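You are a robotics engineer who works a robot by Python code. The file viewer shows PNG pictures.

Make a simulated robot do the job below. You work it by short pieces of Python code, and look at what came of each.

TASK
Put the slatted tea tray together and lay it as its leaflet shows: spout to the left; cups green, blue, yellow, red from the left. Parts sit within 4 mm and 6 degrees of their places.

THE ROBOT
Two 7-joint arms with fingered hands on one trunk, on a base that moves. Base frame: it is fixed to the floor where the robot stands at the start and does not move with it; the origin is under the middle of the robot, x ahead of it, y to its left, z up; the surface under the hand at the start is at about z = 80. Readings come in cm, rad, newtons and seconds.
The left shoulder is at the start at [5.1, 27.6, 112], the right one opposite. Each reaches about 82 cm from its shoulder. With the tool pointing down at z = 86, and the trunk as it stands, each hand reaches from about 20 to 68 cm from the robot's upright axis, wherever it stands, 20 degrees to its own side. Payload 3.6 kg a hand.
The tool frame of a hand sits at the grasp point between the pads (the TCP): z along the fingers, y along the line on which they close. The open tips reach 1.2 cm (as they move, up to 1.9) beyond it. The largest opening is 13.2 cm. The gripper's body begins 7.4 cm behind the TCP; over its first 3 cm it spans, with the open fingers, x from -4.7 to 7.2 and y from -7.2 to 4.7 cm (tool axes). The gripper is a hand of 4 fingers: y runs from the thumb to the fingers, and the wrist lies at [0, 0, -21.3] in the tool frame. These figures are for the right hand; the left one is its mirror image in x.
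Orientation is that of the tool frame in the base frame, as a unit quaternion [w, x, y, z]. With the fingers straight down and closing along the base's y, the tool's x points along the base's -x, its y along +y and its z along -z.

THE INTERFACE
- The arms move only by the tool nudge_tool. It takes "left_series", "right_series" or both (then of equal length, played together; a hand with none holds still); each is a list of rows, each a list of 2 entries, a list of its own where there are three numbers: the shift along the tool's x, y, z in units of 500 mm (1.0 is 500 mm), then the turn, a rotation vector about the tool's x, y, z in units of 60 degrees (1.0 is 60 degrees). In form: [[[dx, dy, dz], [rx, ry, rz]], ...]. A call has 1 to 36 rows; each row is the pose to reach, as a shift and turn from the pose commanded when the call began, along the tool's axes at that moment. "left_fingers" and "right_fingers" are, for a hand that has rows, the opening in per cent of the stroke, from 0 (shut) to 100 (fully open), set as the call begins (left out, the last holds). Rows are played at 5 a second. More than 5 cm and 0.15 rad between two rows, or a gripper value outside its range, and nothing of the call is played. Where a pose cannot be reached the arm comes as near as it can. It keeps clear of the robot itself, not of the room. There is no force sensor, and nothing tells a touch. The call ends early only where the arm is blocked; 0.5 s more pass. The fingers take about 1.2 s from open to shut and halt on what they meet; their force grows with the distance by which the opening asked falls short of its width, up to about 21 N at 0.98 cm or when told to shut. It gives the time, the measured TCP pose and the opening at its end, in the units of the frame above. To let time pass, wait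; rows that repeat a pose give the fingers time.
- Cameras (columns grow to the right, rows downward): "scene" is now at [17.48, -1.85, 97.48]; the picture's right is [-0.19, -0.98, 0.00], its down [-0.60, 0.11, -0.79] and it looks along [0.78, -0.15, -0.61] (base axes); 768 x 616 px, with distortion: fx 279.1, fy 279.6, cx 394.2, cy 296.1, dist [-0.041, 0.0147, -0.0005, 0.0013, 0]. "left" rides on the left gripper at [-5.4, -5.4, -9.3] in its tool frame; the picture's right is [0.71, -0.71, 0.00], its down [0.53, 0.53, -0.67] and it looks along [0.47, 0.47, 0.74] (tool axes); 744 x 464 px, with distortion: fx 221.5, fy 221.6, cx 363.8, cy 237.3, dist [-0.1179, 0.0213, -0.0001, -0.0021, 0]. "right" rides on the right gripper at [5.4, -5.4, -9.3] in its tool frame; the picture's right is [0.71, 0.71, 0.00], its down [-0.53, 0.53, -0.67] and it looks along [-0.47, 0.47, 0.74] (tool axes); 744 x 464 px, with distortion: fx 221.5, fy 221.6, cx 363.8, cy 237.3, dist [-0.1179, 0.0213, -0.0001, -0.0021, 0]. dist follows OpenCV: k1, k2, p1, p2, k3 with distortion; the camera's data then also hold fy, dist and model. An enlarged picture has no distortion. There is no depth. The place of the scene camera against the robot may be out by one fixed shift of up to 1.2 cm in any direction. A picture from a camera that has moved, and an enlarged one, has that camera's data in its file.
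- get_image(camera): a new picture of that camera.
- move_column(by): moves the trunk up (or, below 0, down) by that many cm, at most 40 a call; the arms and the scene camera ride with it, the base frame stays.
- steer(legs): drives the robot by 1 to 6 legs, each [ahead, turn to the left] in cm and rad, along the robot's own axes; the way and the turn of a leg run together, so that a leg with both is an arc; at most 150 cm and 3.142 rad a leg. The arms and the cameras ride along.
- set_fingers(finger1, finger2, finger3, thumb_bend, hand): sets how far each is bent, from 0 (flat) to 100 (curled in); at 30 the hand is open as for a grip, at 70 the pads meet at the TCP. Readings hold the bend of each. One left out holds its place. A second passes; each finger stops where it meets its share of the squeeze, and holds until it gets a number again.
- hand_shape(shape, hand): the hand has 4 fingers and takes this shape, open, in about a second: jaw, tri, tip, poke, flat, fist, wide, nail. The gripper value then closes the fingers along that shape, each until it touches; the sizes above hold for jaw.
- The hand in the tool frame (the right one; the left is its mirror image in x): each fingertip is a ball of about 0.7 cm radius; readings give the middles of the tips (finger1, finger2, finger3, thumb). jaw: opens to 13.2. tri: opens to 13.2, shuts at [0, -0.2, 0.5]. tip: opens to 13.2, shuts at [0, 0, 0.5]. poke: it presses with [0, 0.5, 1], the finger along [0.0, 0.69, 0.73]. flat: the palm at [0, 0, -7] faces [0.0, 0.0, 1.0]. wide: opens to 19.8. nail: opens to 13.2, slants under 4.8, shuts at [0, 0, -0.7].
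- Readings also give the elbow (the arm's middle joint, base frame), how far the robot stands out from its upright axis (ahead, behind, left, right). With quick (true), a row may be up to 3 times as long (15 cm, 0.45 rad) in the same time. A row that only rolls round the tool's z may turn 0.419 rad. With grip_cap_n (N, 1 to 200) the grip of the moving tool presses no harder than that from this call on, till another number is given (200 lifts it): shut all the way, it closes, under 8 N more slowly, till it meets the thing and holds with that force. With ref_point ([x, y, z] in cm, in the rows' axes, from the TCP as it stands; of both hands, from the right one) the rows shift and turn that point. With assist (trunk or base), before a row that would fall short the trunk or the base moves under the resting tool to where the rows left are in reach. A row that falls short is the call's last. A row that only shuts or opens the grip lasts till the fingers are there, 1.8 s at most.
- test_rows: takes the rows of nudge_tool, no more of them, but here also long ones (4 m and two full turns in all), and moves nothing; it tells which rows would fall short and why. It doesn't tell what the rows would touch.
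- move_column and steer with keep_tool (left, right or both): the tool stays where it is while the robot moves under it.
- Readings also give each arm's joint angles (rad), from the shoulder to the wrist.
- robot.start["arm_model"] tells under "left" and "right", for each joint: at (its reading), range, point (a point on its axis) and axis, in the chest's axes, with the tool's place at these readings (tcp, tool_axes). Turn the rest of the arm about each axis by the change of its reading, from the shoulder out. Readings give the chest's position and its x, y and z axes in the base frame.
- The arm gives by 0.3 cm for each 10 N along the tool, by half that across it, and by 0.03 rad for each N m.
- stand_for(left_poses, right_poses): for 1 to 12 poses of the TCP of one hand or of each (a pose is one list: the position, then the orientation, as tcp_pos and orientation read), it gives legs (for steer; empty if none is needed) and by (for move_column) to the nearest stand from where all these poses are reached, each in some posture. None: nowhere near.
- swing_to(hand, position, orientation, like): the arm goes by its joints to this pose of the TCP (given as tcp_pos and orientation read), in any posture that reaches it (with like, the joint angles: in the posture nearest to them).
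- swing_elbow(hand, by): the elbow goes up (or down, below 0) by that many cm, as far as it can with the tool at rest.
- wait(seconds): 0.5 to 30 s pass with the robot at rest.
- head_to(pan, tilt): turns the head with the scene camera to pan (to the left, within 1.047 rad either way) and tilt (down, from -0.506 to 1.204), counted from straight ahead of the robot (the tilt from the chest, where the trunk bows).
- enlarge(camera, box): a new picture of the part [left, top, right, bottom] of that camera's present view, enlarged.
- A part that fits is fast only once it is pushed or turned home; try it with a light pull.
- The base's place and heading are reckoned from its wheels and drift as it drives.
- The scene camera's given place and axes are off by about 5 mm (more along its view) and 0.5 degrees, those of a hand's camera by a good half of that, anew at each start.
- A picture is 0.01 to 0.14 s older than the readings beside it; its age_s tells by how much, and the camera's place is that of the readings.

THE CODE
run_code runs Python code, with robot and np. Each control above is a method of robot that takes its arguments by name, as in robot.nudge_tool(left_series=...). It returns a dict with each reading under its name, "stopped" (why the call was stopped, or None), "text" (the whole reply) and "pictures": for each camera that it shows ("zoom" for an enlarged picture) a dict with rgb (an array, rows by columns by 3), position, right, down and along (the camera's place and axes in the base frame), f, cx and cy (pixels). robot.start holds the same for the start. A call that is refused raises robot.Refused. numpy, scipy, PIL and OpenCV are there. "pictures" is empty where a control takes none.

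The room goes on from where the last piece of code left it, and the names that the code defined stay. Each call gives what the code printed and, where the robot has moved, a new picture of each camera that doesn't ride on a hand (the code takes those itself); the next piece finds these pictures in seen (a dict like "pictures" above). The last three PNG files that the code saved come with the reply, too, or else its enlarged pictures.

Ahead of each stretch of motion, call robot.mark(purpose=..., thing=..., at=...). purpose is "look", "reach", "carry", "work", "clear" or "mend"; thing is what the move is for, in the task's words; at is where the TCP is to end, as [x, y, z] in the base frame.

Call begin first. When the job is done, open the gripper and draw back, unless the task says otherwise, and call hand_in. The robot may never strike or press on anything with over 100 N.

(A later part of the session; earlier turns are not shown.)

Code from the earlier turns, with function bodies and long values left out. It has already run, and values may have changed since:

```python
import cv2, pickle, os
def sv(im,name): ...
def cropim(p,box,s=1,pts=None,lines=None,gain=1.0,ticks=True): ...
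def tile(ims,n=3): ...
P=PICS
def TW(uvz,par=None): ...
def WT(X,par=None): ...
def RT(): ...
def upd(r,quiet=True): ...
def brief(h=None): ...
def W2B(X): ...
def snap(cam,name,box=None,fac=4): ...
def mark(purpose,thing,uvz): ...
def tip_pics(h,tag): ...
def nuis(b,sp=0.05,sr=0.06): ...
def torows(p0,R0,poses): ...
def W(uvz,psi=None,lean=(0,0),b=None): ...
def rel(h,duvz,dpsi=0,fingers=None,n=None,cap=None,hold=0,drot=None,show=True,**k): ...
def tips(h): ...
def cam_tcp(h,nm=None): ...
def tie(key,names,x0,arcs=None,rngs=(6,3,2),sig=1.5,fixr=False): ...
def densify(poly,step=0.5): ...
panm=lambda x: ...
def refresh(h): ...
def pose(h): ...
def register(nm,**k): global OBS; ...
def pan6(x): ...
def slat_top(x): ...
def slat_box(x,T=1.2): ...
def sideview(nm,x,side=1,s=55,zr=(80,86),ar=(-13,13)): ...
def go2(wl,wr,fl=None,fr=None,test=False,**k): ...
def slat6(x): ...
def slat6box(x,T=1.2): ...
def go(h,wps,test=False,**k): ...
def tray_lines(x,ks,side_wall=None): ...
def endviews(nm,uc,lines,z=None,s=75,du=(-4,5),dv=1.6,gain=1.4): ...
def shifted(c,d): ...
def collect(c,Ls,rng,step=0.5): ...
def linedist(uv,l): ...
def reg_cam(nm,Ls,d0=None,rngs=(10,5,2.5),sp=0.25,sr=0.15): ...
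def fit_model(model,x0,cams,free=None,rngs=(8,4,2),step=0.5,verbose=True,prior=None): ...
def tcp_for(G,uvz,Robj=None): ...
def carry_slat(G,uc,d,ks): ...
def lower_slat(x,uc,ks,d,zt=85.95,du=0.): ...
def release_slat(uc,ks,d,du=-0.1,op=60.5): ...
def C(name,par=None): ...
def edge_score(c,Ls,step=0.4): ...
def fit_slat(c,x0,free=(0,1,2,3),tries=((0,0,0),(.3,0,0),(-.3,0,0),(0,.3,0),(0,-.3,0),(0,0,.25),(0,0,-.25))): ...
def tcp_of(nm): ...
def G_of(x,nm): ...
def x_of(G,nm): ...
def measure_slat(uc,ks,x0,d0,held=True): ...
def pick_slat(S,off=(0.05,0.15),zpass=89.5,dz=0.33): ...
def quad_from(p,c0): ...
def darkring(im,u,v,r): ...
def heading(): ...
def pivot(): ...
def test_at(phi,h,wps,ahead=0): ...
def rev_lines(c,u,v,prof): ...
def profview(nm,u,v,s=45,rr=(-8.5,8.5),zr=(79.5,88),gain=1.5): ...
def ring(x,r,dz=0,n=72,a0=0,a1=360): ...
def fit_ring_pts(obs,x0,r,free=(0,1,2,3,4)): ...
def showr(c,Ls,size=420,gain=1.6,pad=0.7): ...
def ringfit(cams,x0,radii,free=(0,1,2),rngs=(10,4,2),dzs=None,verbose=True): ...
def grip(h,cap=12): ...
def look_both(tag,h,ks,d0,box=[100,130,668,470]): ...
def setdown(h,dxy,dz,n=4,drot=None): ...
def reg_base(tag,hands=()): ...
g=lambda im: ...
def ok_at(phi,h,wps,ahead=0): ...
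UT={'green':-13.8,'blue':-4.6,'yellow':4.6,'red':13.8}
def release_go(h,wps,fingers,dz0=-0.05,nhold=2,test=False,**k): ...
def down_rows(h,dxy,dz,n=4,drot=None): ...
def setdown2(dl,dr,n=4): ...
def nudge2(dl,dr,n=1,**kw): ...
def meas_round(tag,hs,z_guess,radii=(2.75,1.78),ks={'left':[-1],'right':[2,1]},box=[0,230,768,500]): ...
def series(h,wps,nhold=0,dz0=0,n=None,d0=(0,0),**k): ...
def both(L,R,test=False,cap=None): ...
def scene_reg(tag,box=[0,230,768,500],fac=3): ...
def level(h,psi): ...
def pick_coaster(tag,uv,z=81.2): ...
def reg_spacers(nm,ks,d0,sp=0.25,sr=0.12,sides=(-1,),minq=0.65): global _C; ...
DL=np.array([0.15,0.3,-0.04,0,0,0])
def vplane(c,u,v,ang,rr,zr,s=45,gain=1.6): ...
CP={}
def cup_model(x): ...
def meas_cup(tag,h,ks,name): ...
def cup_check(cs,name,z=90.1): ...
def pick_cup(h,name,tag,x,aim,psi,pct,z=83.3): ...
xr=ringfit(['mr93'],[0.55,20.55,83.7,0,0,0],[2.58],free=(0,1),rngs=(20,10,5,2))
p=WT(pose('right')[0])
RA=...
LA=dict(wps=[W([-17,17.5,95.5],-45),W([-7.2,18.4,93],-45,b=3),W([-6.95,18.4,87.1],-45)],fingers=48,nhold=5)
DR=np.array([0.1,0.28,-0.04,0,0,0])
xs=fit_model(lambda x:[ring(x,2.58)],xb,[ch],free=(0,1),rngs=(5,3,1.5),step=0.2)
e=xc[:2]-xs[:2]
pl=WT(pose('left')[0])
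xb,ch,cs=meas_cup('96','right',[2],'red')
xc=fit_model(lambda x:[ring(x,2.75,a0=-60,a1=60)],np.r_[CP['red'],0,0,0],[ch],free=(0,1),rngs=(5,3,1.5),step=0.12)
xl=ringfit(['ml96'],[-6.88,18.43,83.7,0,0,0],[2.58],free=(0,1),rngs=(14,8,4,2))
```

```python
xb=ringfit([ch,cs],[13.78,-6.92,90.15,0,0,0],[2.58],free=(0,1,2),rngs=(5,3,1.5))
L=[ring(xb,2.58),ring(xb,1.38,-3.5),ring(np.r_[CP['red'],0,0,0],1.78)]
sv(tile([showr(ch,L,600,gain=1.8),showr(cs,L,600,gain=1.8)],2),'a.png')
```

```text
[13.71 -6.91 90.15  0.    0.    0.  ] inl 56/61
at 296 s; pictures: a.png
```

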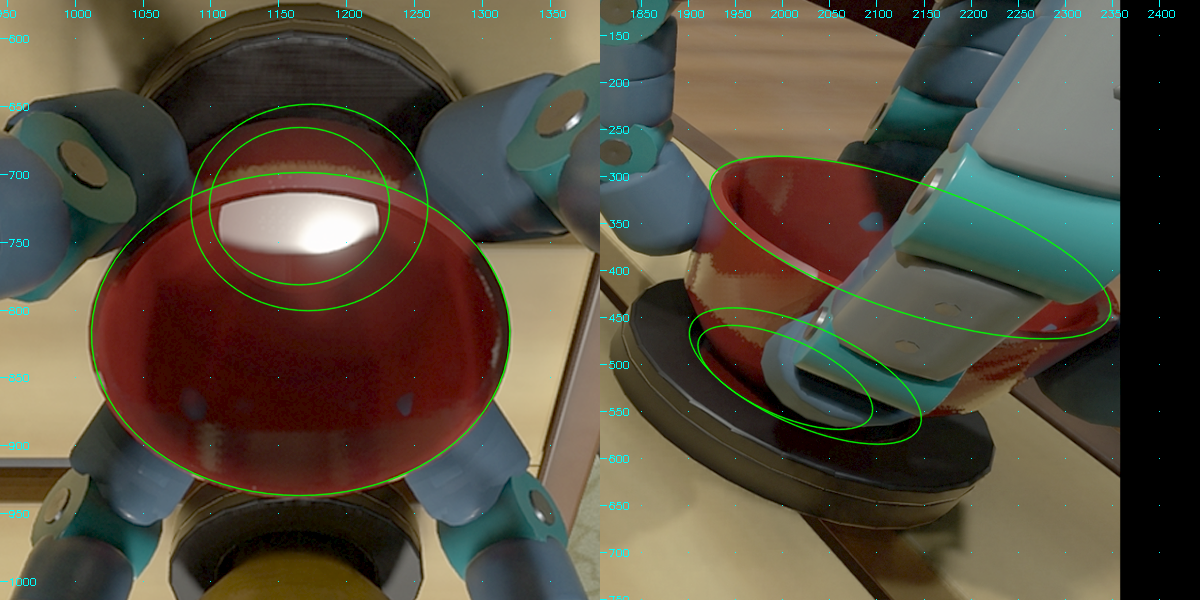

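```python
pr=WT(pose('right')[0])
wps=[W([pr[0],pr[1]+0.2,95],45,b=2),W([21,-1,98.5],45),W([31,3,100],45)]
b,pb=series('right',wps,nhold=2,dz0=-0.02,v0=0.8)
p0,R0=pose('left'); a=torows(p0,R0,[(p0+RT()@np.array([0.05,-0.05,0]),R0)]*len(b))
t=robot.test_rows(left_series=a,right_series=b)['text']; print(t.split('\n')[0])
assert 'short' not in t
mark('clear','red cup',[31,3,100])
r=robot.nudge_tool(left_series=a,right_series=b,left_fingers=31.8,right_fingers=35.5,grip_cap_n=10); upd(r); print(r['stopped']); brief(); tips('left')
cs=scene_reg('97',[0,190,768,500]); im=cup_check(cs,'red',90.15)
snap('left','ml97',[170,20,570,360],4); p=WT(pose('left')[0])
x2=ringfit(['ml97'],[-6.85,18.47,83.78,0,0,0],[2.58],free=(0,1,2,3,4),rngs=(10,6,4,2)); print(np.round(x2[:3]-p,2))
sv(tile([im,showr(C('ml97'),[ring(x2,2.58)],600,pad=1.2)],2),'a.png')
for wps in ([W([p[0],p[1]+0.2,101],-45,b=3),W([-4.8,-6.8,101],-45,b=3),W([-4.75,-7.4,90.8],-45)],):
    go('left',wps,test=True,vmax=3.6,acc=0.8,v0=0.6,v1=0.6)
```

```text
every row is in reach
None
t 299.2 base [10.22, 19.31, -0.271] chest z 109.85
  left uvz [-6.84 18.47 83.34] psi -44.92 lean [0.2  0.03] w 4.52 elbow [-27.  -2. 109.] q [1.552, 0.264, -1.396, 0.949, -1.564, 1.426, -1.463]
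  right uvz [ 31.15   3.04 100.13] psi 44.92 lean [-0.1  -0.14] w 6.97 elbow [ 54. -14. 117.] q [1.258, 1.567, -0.873, 2.182, 1.871, -1.681, -1.311]
  tips [[-2.78, -0.01, 0.47], [0.06, 2.99, 0.47], [2.99, -0.04, 0.53], [-0.05, -2.71, 0.53]] bend [58.0, 56.0, 56.0, 57.0]
[13.71 -6.94 90.15  0.    0.    0.  ] inl 45/49
[13.76 -7.06 86.92  0.    0.    0.  ] inl 58/67
[-6.85 18.37 83.9  -0.08  0.06  0.  ] inl 61/64
[-0.01 -0.09  0.57]
19 rows: every row is in reach
at 299 s; pictures: scene, a.png
```

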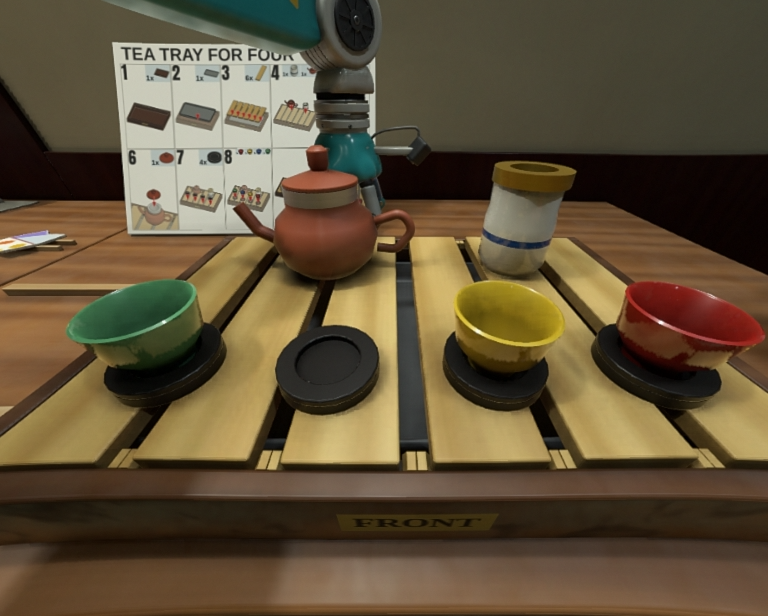

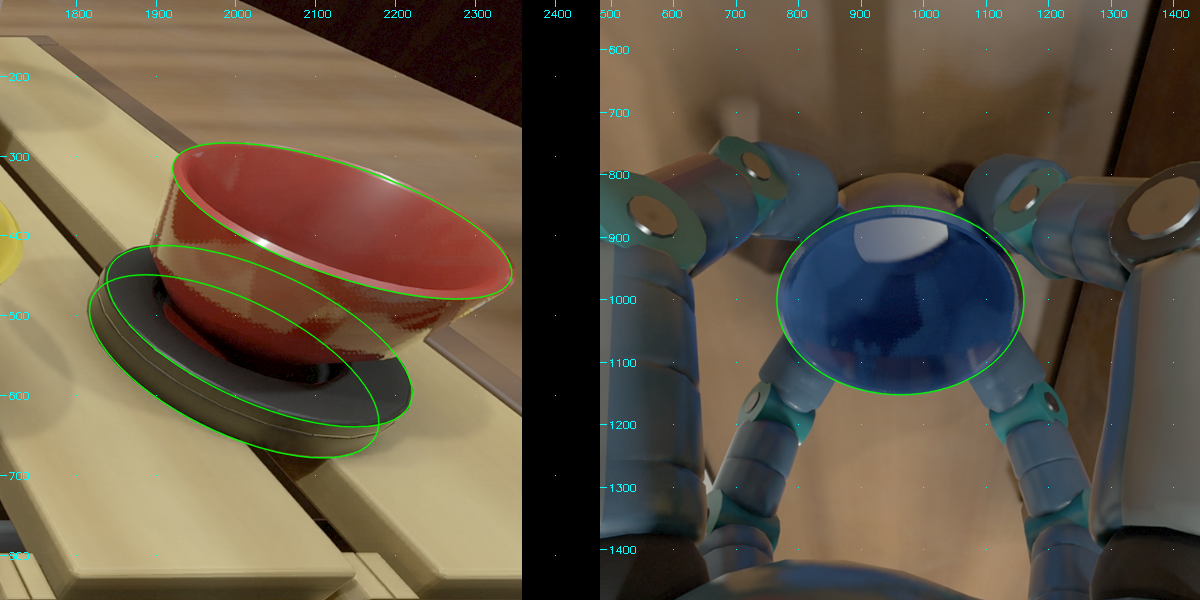

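```python
mark('carry','blue cup',[-4.7,-7.35,89.55])
wps=[W([p[0],p[1]+0.2,100.8],-45,b=3.5),W([-2.5,6,101],-45),W([-4.6,-7.2,100],-45,b=3.5),W([-4.72,-7.35,90.8],-45)]
go('left',wps,vmax=3.6,acc=0.8,v0=0.6,v1=0.6); tips('left')
def meas_cup(tag,h,ks,name,off=(0.0,-0.08,0.55)):
    cs=scene_reg(tag,[0,190,768,500]); n='m'+h[0]+tag; snap(h,n,[40,0,700,350],3); ch,d,ims=reg_spacers(n,ks,DL if h=='left' else DR,minq=0.85)
    p=WT(pose(h)[0]); x0=np.r_[p+d[:3]+np.array(off),0,0,0]
    xb=ringfit([ch,cs],x0,[2.58],free=(0,1,2),rngs=(7,4,2,1.5))
    c0=np.r_[CP[name],0,0,0]; L=[ring(xb,2.58),ring(xb,1.38,-3.5),ring(c0,1.78),ring(c0,2.75)]
    print('coaster',np.round(CP[name],2),'cup - coaster',np.round(xb[:2]-CP[name][:2],2),'rim above seat %.2f'%(xb[2]-90.13))
    sv(tile([showr(ch,L,700,gain=1.8),showr(cs,L,700,gain=1.8)],2),'a.png'); return xb,ch,cs
xb,ch,cs=meas_cup('98','left',[-1,0,1],'blue')
```

```text
19 rows; miss [-0.02  0.12  0.3 ]
t 303.5 base [10.22, 19.31, -0.271] chest z 109.85
  left uvz [-4.74 -7.23 91.1 ] psi -44.88 lean [ 0.15 -0.03] w 4.51 elbow [-33.  -2. 115.] q [1.663, 0.499, -1.326, 2.112, -1.51, 1.487, -0.503]
  tips [[-2.48, 0.07, 0.44], [0.0, 2.83, 0.43], [2.83, 0.05, 0.39], [-0.07, -2.62, 0.36]] bend [59.0, 57.0, 57.0, 57.0]
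ml98 camera offset [ 0.11  0.23 -0.01  0.01 -0.01 -0.  ] marks 2 res 0.3
[-4.64 -7.12 91.71  0.    0.    0.  ] inl 28/31
coaster [-4.58 -7.19 86.92] cup - coaster [-0.06  0.07] rim above seat 1.58
at 303 s; pictures: scene, a.png
```

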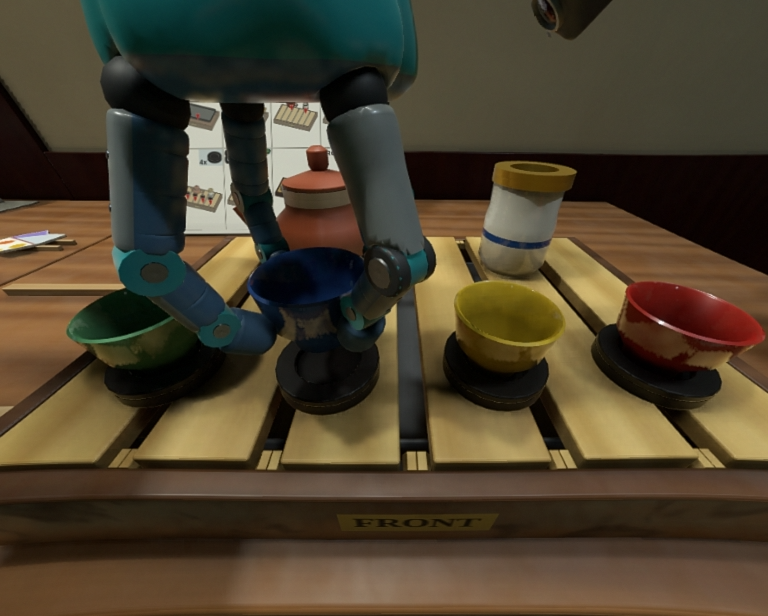

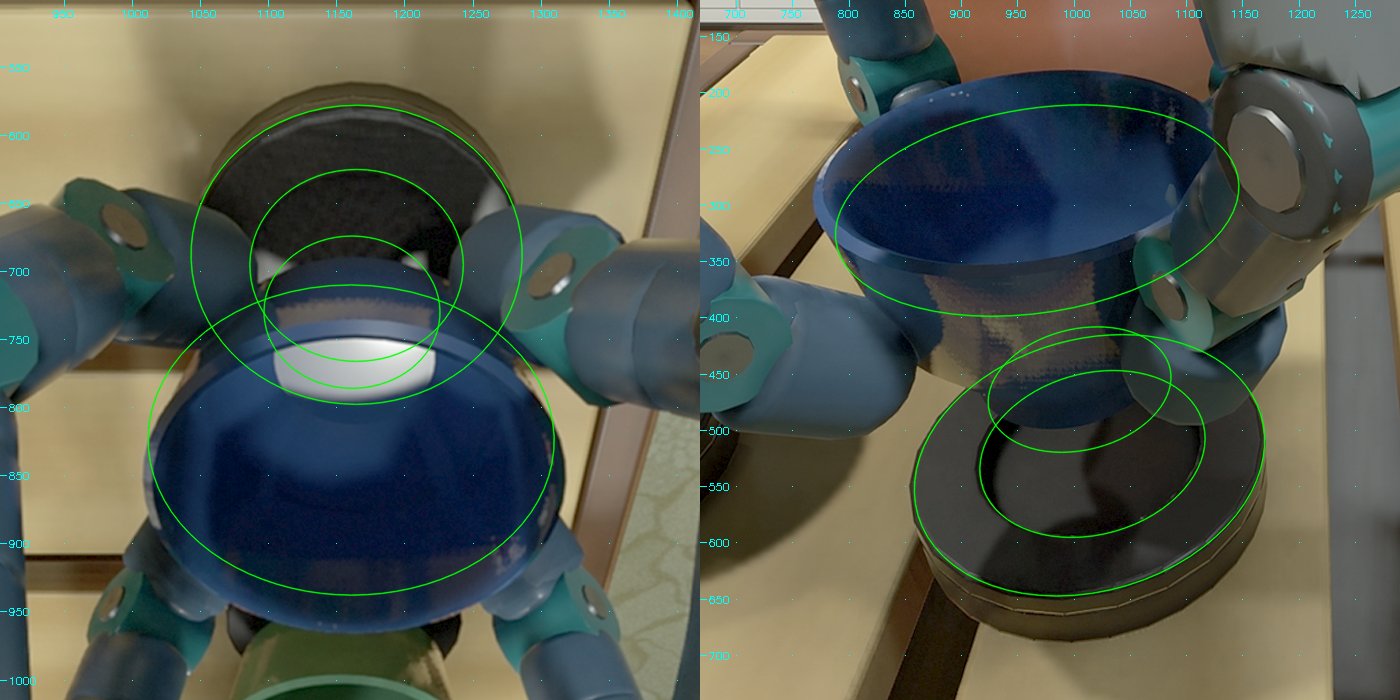

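```python
xb=ringfit([ch,cs],[-4.65,-7.1,92.4,0,0,0],[2.58],free=(0,1,2,3,4),rngs=(14,8,4,2,1.5))
xf=fit_model(lambda x:[ring(x,1.38,-3.5,a0=200,a1=340)],xb,[cs],free=(0,1),rngs=(8,4,2),step=0.12)
c0=np.r_[CP['blue'],0,0,0]; L=[ring(xb,2.58),ring(xb,1.38,-3.5),ring(xb,2.25,-2.0),ring(c0,1.78)]
print('foot',WT(ring(xb,0.0,-3.5)[0]))
sv(tile([showr(ch,L,700,gain=1.8),showr(cs,L,700,gain=1.8)],2),'a.png')
```

```text
[-4.71 -7.12 92.35 -1.46  0.42  0.  ] inl 69/82
[-4.59 -7.23 92.35 -1.46  0.42  0.  ] inl 21/24
foot [-4.734 -7.208 88.856]
at 303 s; pictures: a.png
```

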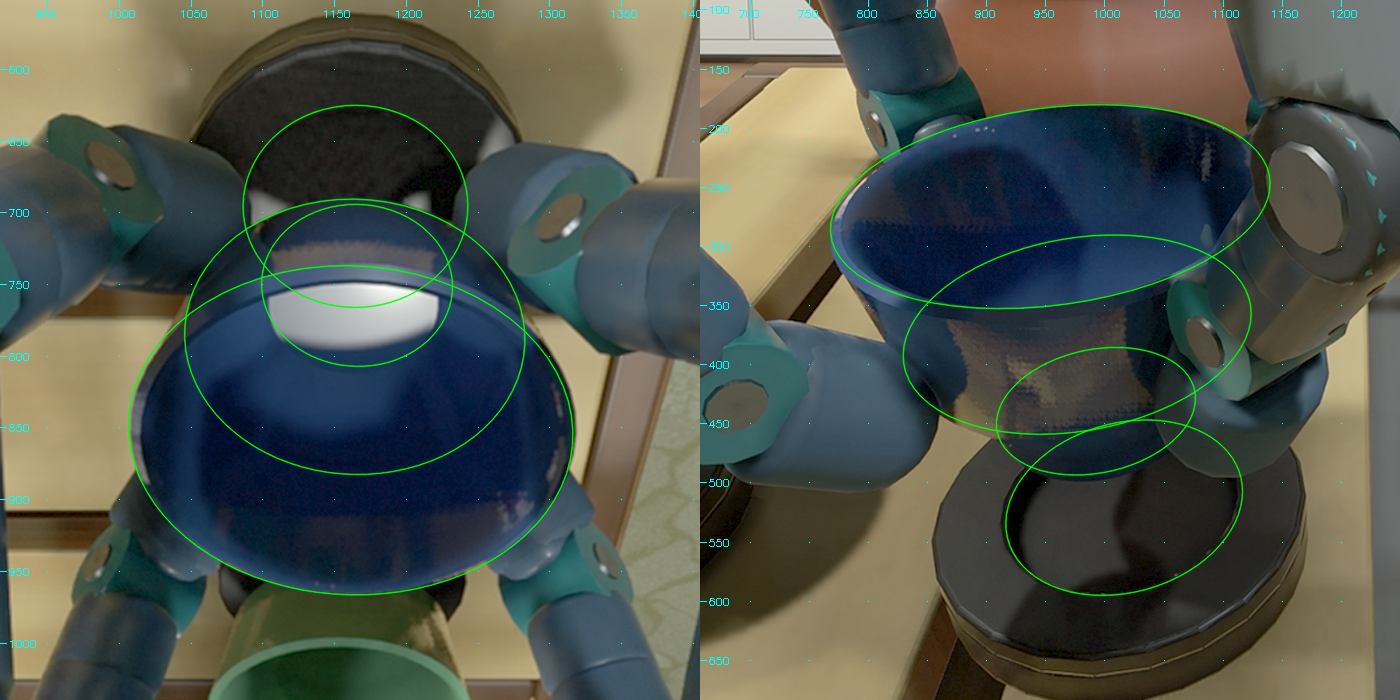

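```python
setdown('left',[0.1,0.03],-2.3,n=4); tips('left')
xb,ch,cs=meas_cup('99','left',[-1,0,1],'blue',off=(-0.08,-0.12,1.27))
xb=ringfit([ch,cs],xb,[2.58],free=(0,1,2,3,4),rngs=(10,6,3,1.5))
L=[ring(xb,2.58),ring(xb,1.38,-3.5),ring(c0,1.78)]
sv(tile([showr(ch,L,700,gain=1.8),showr(cs,L,700,gain=1.8)],2),'a.png')
```

```text
miss [-0.13  0.09  0.1 ]
t 304.8 base [10.22, 19.31, -0.271] chest z 109.86
  left uvz [-4.76 -7.11 88.9 ] psi -44.79 lean [ 0.06 -0.1 ] w 4.55 elbow [-33.  -2. 113.] q [1.627, 0.483, -1.368, 2.107, -1.569, 1.464, -0.499]
  tips [[-2.48, 0.07, 0.44], [0.0, 2.83, 0.43], [2.83, -0.03, 0.35], [0.0, -2.52, 0.46]] bend [59.0, 57.0, 57.0, 57.0]
ml99 camera offset [ 0.28  0.25 -0.02  0.01 -0.01  0.  ] marks 2 res 0.3
[-4.65 -7.05 90.16  0.    0.    0.  ] inl 63/83
coaster [-4.58 -7.19 86.92] cup - coaster [-0.07  0.14] rim above seat 0.03
[-4.66 -7.04 90.18  0.33  0.89  0.  ] inl 89/100
at 305 s; pictures: scene, a.png
```

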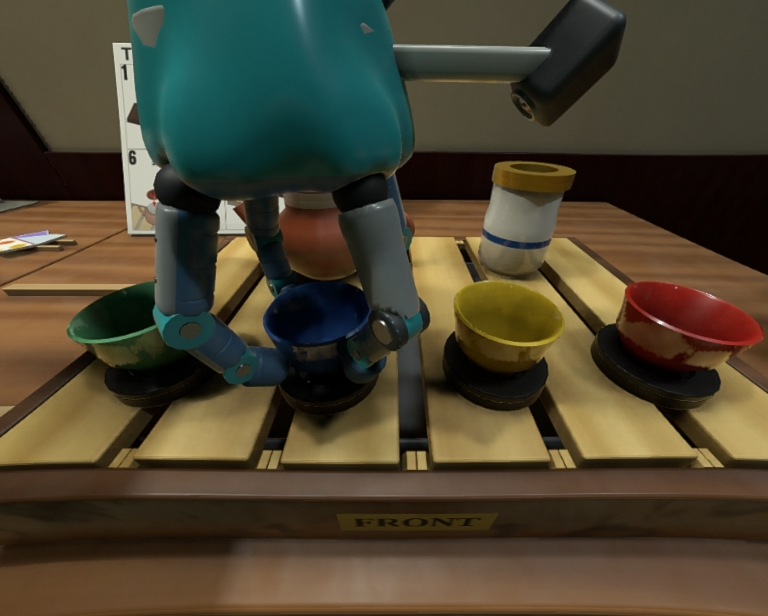

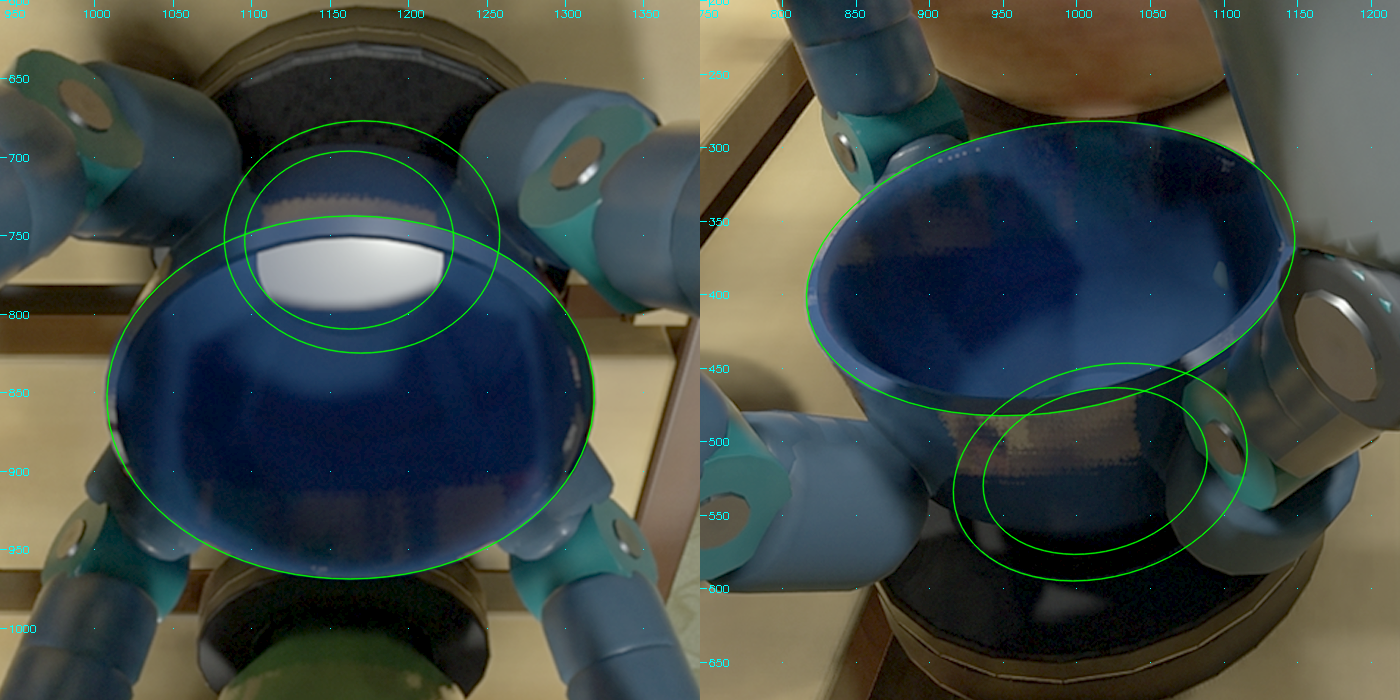

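```python
p=WT(pose('left')[0])
mark('clear','blue cup',[-31,1,101])
release_go('left',[W([p[0],p[1],97.5],-45,b=3),W([-18,-3,100],-45),W([-31,1,101],-45)],53,dz0=-0.02,nhold=3,v0=0.8)
cs=scene_reg('100',[0,130,768,500],3)
ims=[cup_check(cs,k,90.15) for k in UT]
sv(tile([cv2.resize(i,(440,440)) for i in ims],4),'a.png')
sv(cv2.resize(g(P['m100']['rgb']),None,fx=0.7,fy=0.7),'b.png')
```

```text
15 rows; miss [ 0.05 -0.18 -0.28]
t 309.2 base [10.22, 19.31, -0.271] chest z 109.99
  left uvz [-30.95   0.82 100.72] psi -45.29 lean [-0.12  0.04] w 6.91 elbow [-54. -17. 118.] q [1.494, 1.323, -1.075, 2.079, -1.29, 1.672, -1.339]
[-13.88  -6.89  90.15   0.     0.     0.  ] inl 38/43
[-13.85  -6.87  86.92   0.     0.     0.  ] inl 39/56
[-4.66 -7.04 90.15  0.    0.    0.  ] inl 30/40
[-4.64 -7.23 86.92  0.    0.    0.  ] inl 62/74
[ 4.56 -6.98 90.15  0.    0.    0.  ] inl 42/49
[ 4.63 -7.04 86.92  0.    0.    0.  ] inl 60/68
[13.71 -6.95 90.15  0.    0.    0.  ] inl 44/49
[13.77 -7.06 86.92  0.    0.    0.  ] inl 54/63
at 309 s; pictures: scene, a.png, b.png
```

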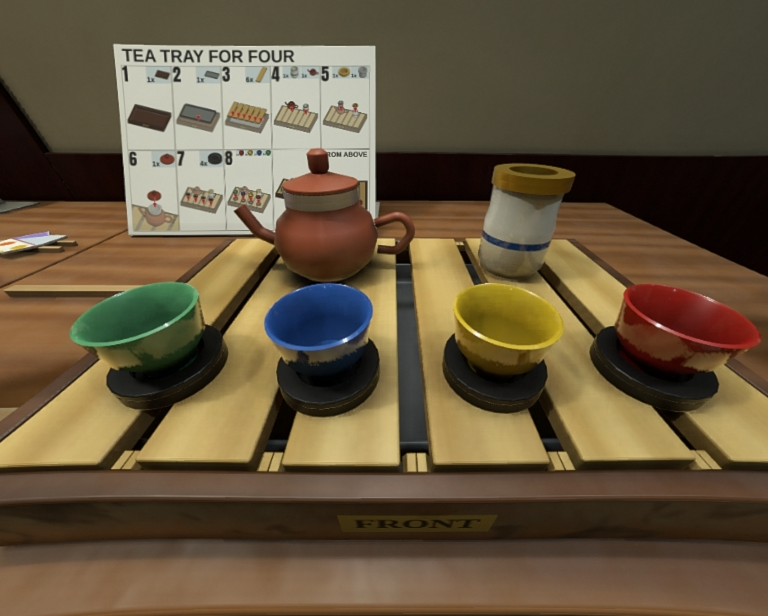

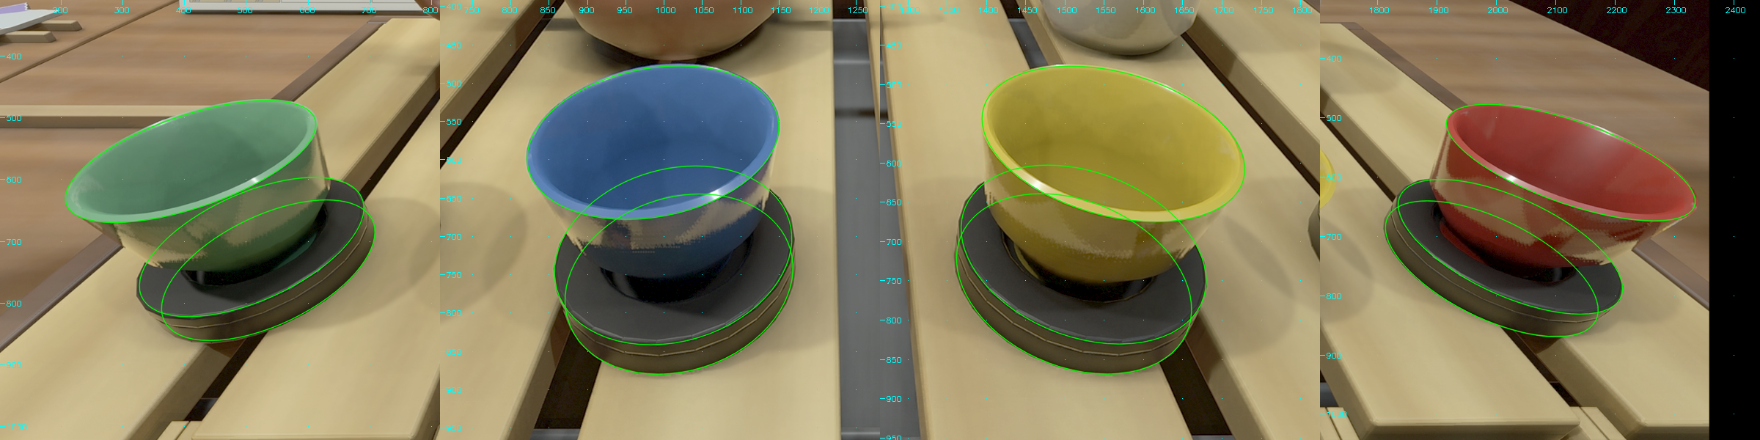

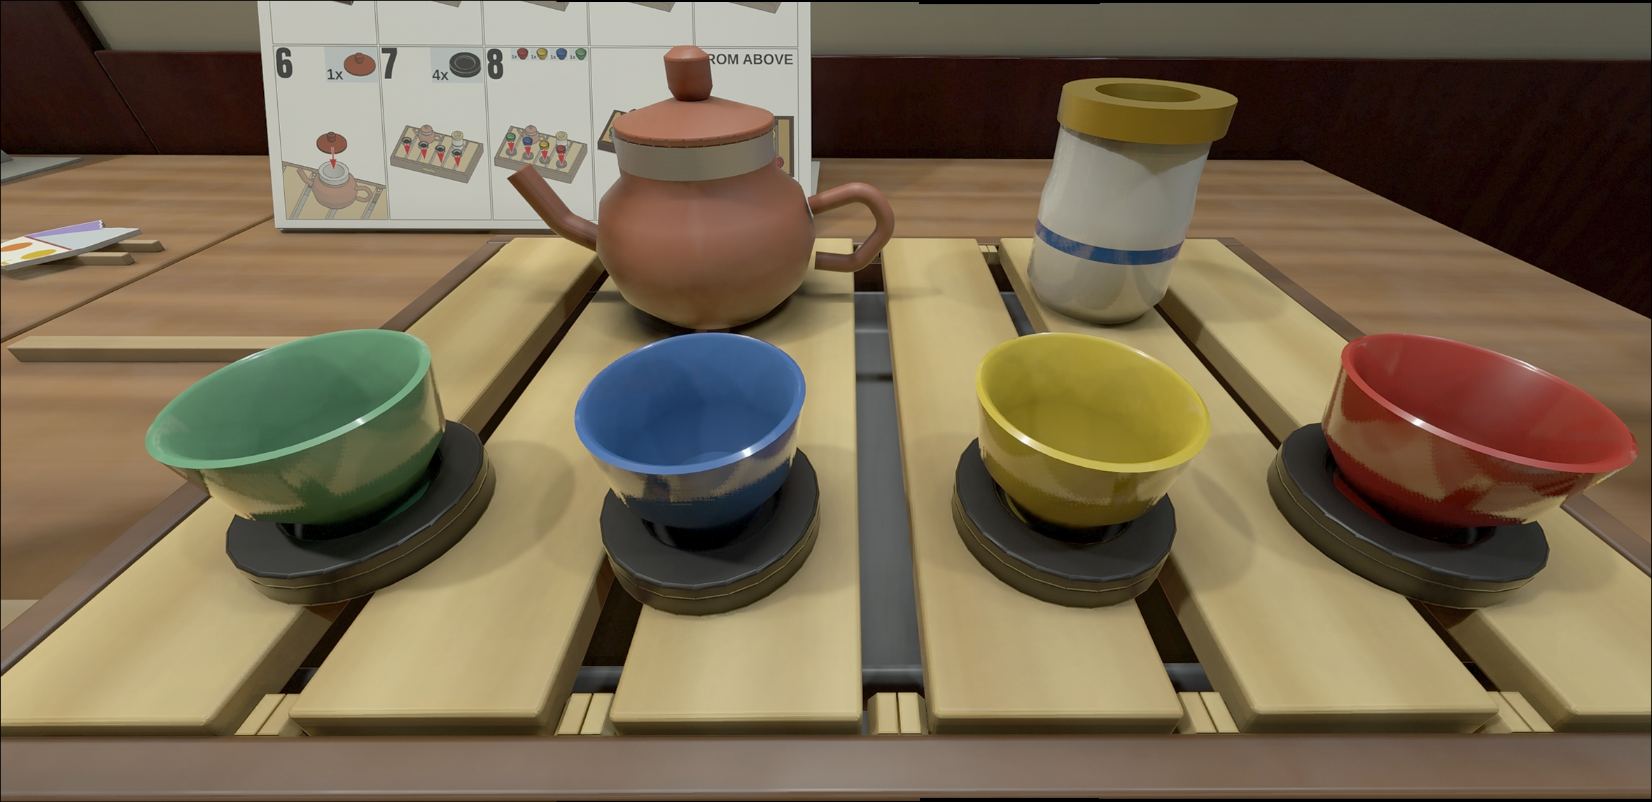

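```python
print([k for k in P if not k.startswith('m') and not k.endswith('_raw')])
snap('right','mr100',[0,0,744,464],3); snap('left','ml100',[0,0,744,464],3)
ch,d,ims=reg_spacers('mr100',[2,1],[0.1,0.2,0,0,0,0],sides=(-1,1),minq=0.8)
xl=ringfit([cs],[-6.9,5.35,93.47,0,0,0],[2.93],free=(0,1,2),rngs=(4,2,1.5))
xj=ringfit([cs],[9.84,5.47,94.6,0,0,0],[3.1],free=(0,1,5),rngs=(8,4,2,1.5))
sv(tile([cv2.resize(g(P['mr100']['rgb']),None,fx=0.5,fy=0.5)],1),'a.png')
sv(tile([showr(cs,[ring(xl,2.93)],500),showr(cs,[ring(xj,3.1+xj[5])],500)],2),'b.png')
```

```text
['s0', 'l0', 'r0', 's0_right', 's0_mid', 's0_left', 's0_top', 's1', 's1_z0', 's1_z1', 'zl', 'zr', 'tmp', 'tmpm', 'tool_right', 'tool_left', 'z1', 'r3', 'z2', '_t', 'ztop', 'z60', 'z61']
mr100 camera offset [ 0.03  0.   -0.01  0.   -0.01  0.  ] marks 2 res 0.2
[-6.77  4.85 93.62  0.    0.    0.  ] inl 51/56
[ 9.56  4.74 94.6   0.    0.   -0.22] inl 73/73
at 309 s; pictures: a.png, b.png
```

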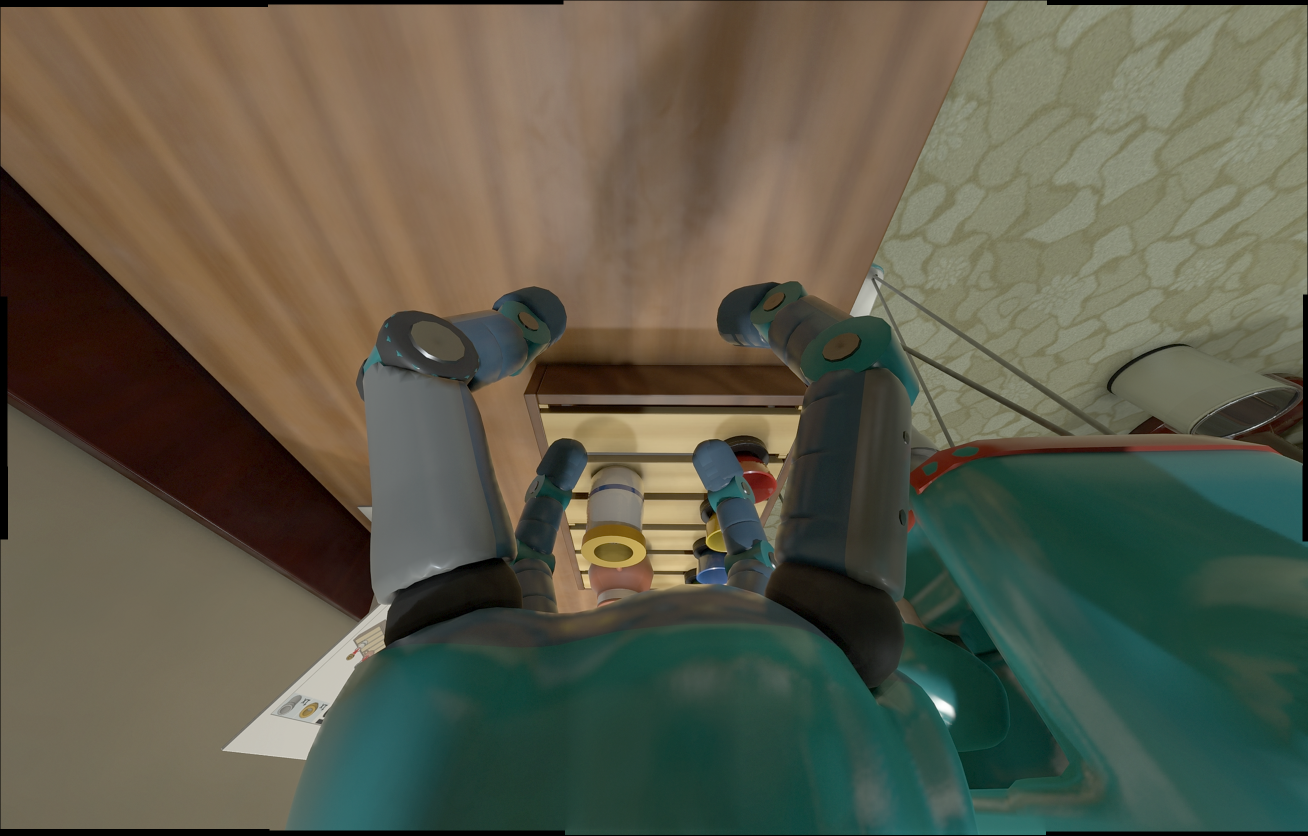

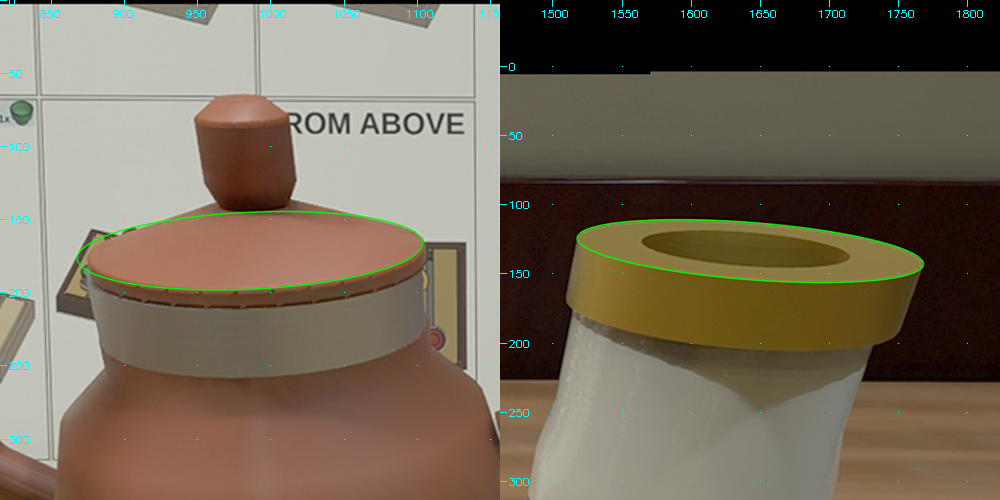

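```python
cr=shifted(C('mr100'),np.array([0.05,0.1,0,0,0,0]))
xj=fit_model(lambda x:[ring(x,x[5]),ring(x,x[5]*0.6)],[9.8,5.4,94.55,0,0,2.95],[cs,cr],free=(0,1,2,5),rngs=(8,4,2,1.5),step=0.2)
xj=fit_model(lambda x:[ring(x,x[5])],xj,[cs,cr],free=(0,1,2,5),rngs=(4,2,1.5),step=0.2)
# frame check in the right camera: slat ends / frame corners
ims=[showr(cs,[ring(xj,xj[5])],450),showr(cr,[ring(xj,xj[5])],450)]
im=cropim(cr,[1020,690,1640,1260],1.6,lines=[TW(np.array([[21,-13.45,85.42],[21,13.45,85.42],[-21,13.45,85.42]])),ring(np.array([-6.9,5.4,92.09,0,0,0]),2.94),ring(xj,xj[5])]+[ring(np.array([u,-7.03,90.15,0,0,0]),2.58) for u in UT.values()],gain=1.5)
sv(tile(ims,2),'a.png'); sv(im,'b.png')
print(P['ztop']['rgb'].shape); sv(g(P['ztop']['rgb']),'c.png')
```

```text
[ 9.79  5.49 94.48  0.    0.    2.97] inl 229/254
[ 9.79  5.49 94.48  0.    0.    2.97] inl 140/156
(614, 768, 3)
at 309 s; pictures: a.png, b.png, c.png
```

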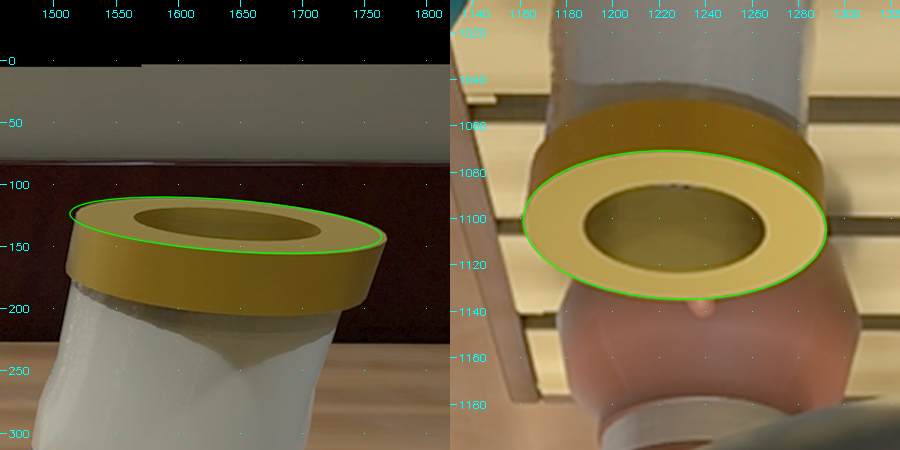

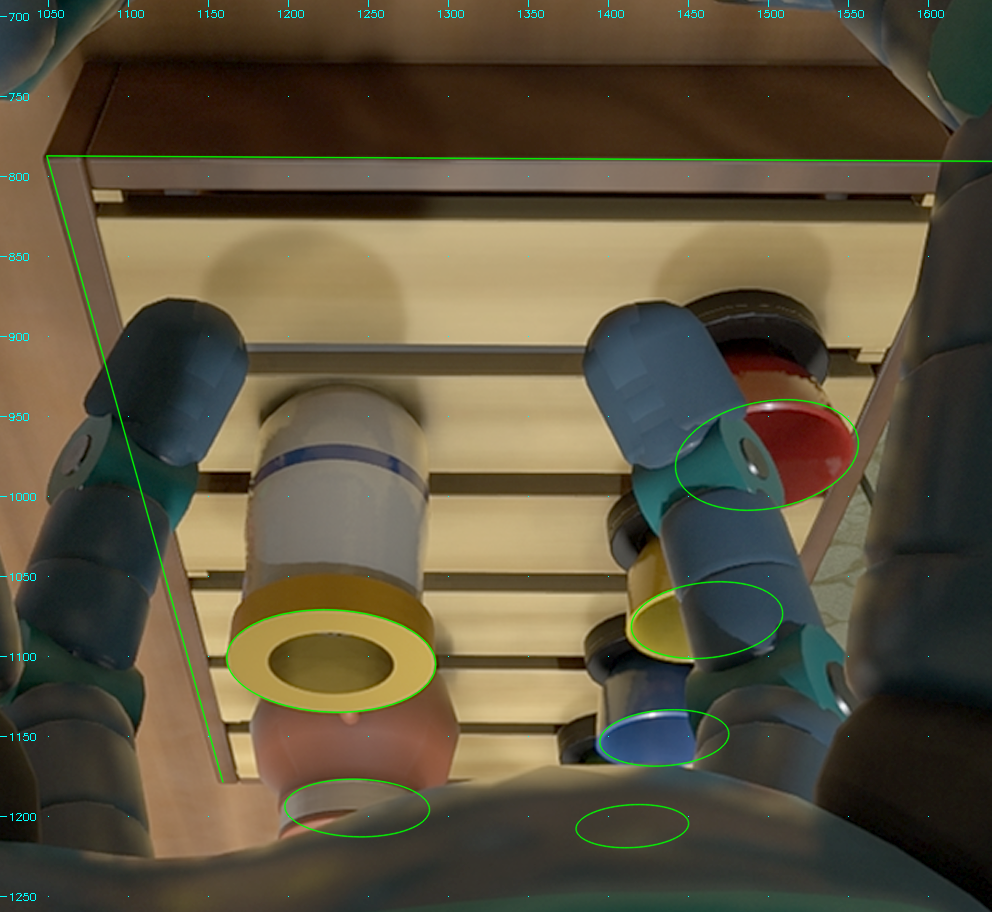

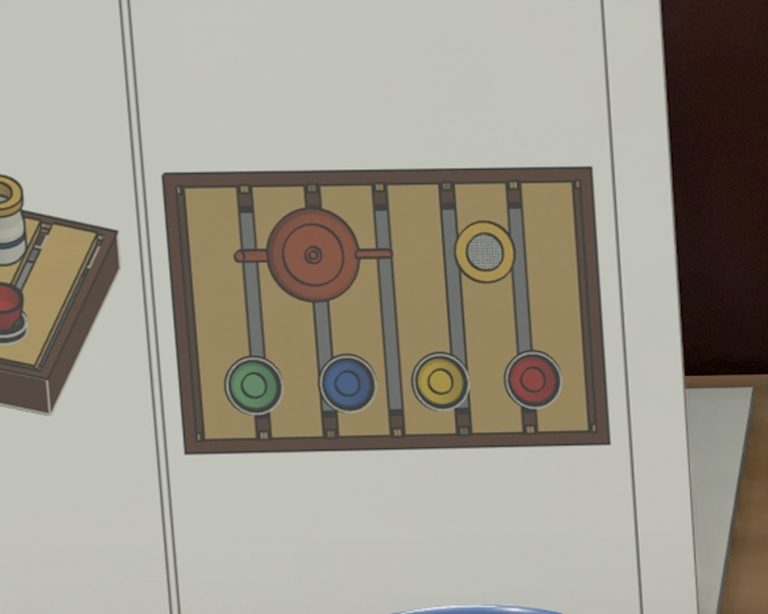

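```python
H=cv2.getPerspectiveTransform(np.float32([[164,174.5],[591,167.5],[609,443],[185.5,452.5]]),np.float32([[-21,13.45],[21,13.45],[21,-13.45],[-21,-13.45]]))
px={'pot':(313,255),'jug':(484.5,252),'green':(253.5,385),'blue':(347.5,383.5),'yellow':(440,381.5),'red':(533,379.5)}
got={'pot':[(-6.9,5.37)],'jug':[(9.82,5.48)],'green':[(-13.88,-6.89),(-13.85,-6.87)],'blue':[(-4.66,-7.04),(-4.62,-7.21)],'yellow':[(4.56,-6.98),(4.61,-7.02)],'red':[(13.71,-6.95),(13.78,-7.06)]}
for k,q in px.items():
    t=cv2.perspectiveTransform(np.float32([[q]]),H)[0,0]; print(k,np.round(t,2),[round(10*float(np.linalg.norm(t-np.array(a))),1) for a in got[k]],'mm')
brief()
```

```text
pot [-7.03  5.45] [1.5] mm
jug [9.89 5.44] [0.8] mm
green [-13.82  -7.03] [1.5, 1.6] mm
blue [-4.56 -7.07] [1.1, 1.5] mm
yellow [ 4.6  -7.07] [1.0, 0.5] mm
red [13.84 -7.06] [1.8, 0.6] mm
t 309.2 base [10.22, 19.31, -0.271] chest z 109.99
  left uvz [-30.95   0.82 100.72] psi -45.29 lean [-0.12  0.04] w 6.91 elbow [-54. -17. 118.] q [1.494, 1.323, -1.075, 2.079, -1.29, 1.672, -1.339]
  right uvz [ 31.12   3.   100.17] psi 44.93 lean [-0.12 -0.16] w 6.97 elbow [ 55. -14. 117.] q [1.269, 1.571, -0.89, 2.185, 1.868, -1.672, -1.311]
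at 309 s; pictures: none, as the robot has not moved
```

Request:
hand_in()

```text
Handed in.
```

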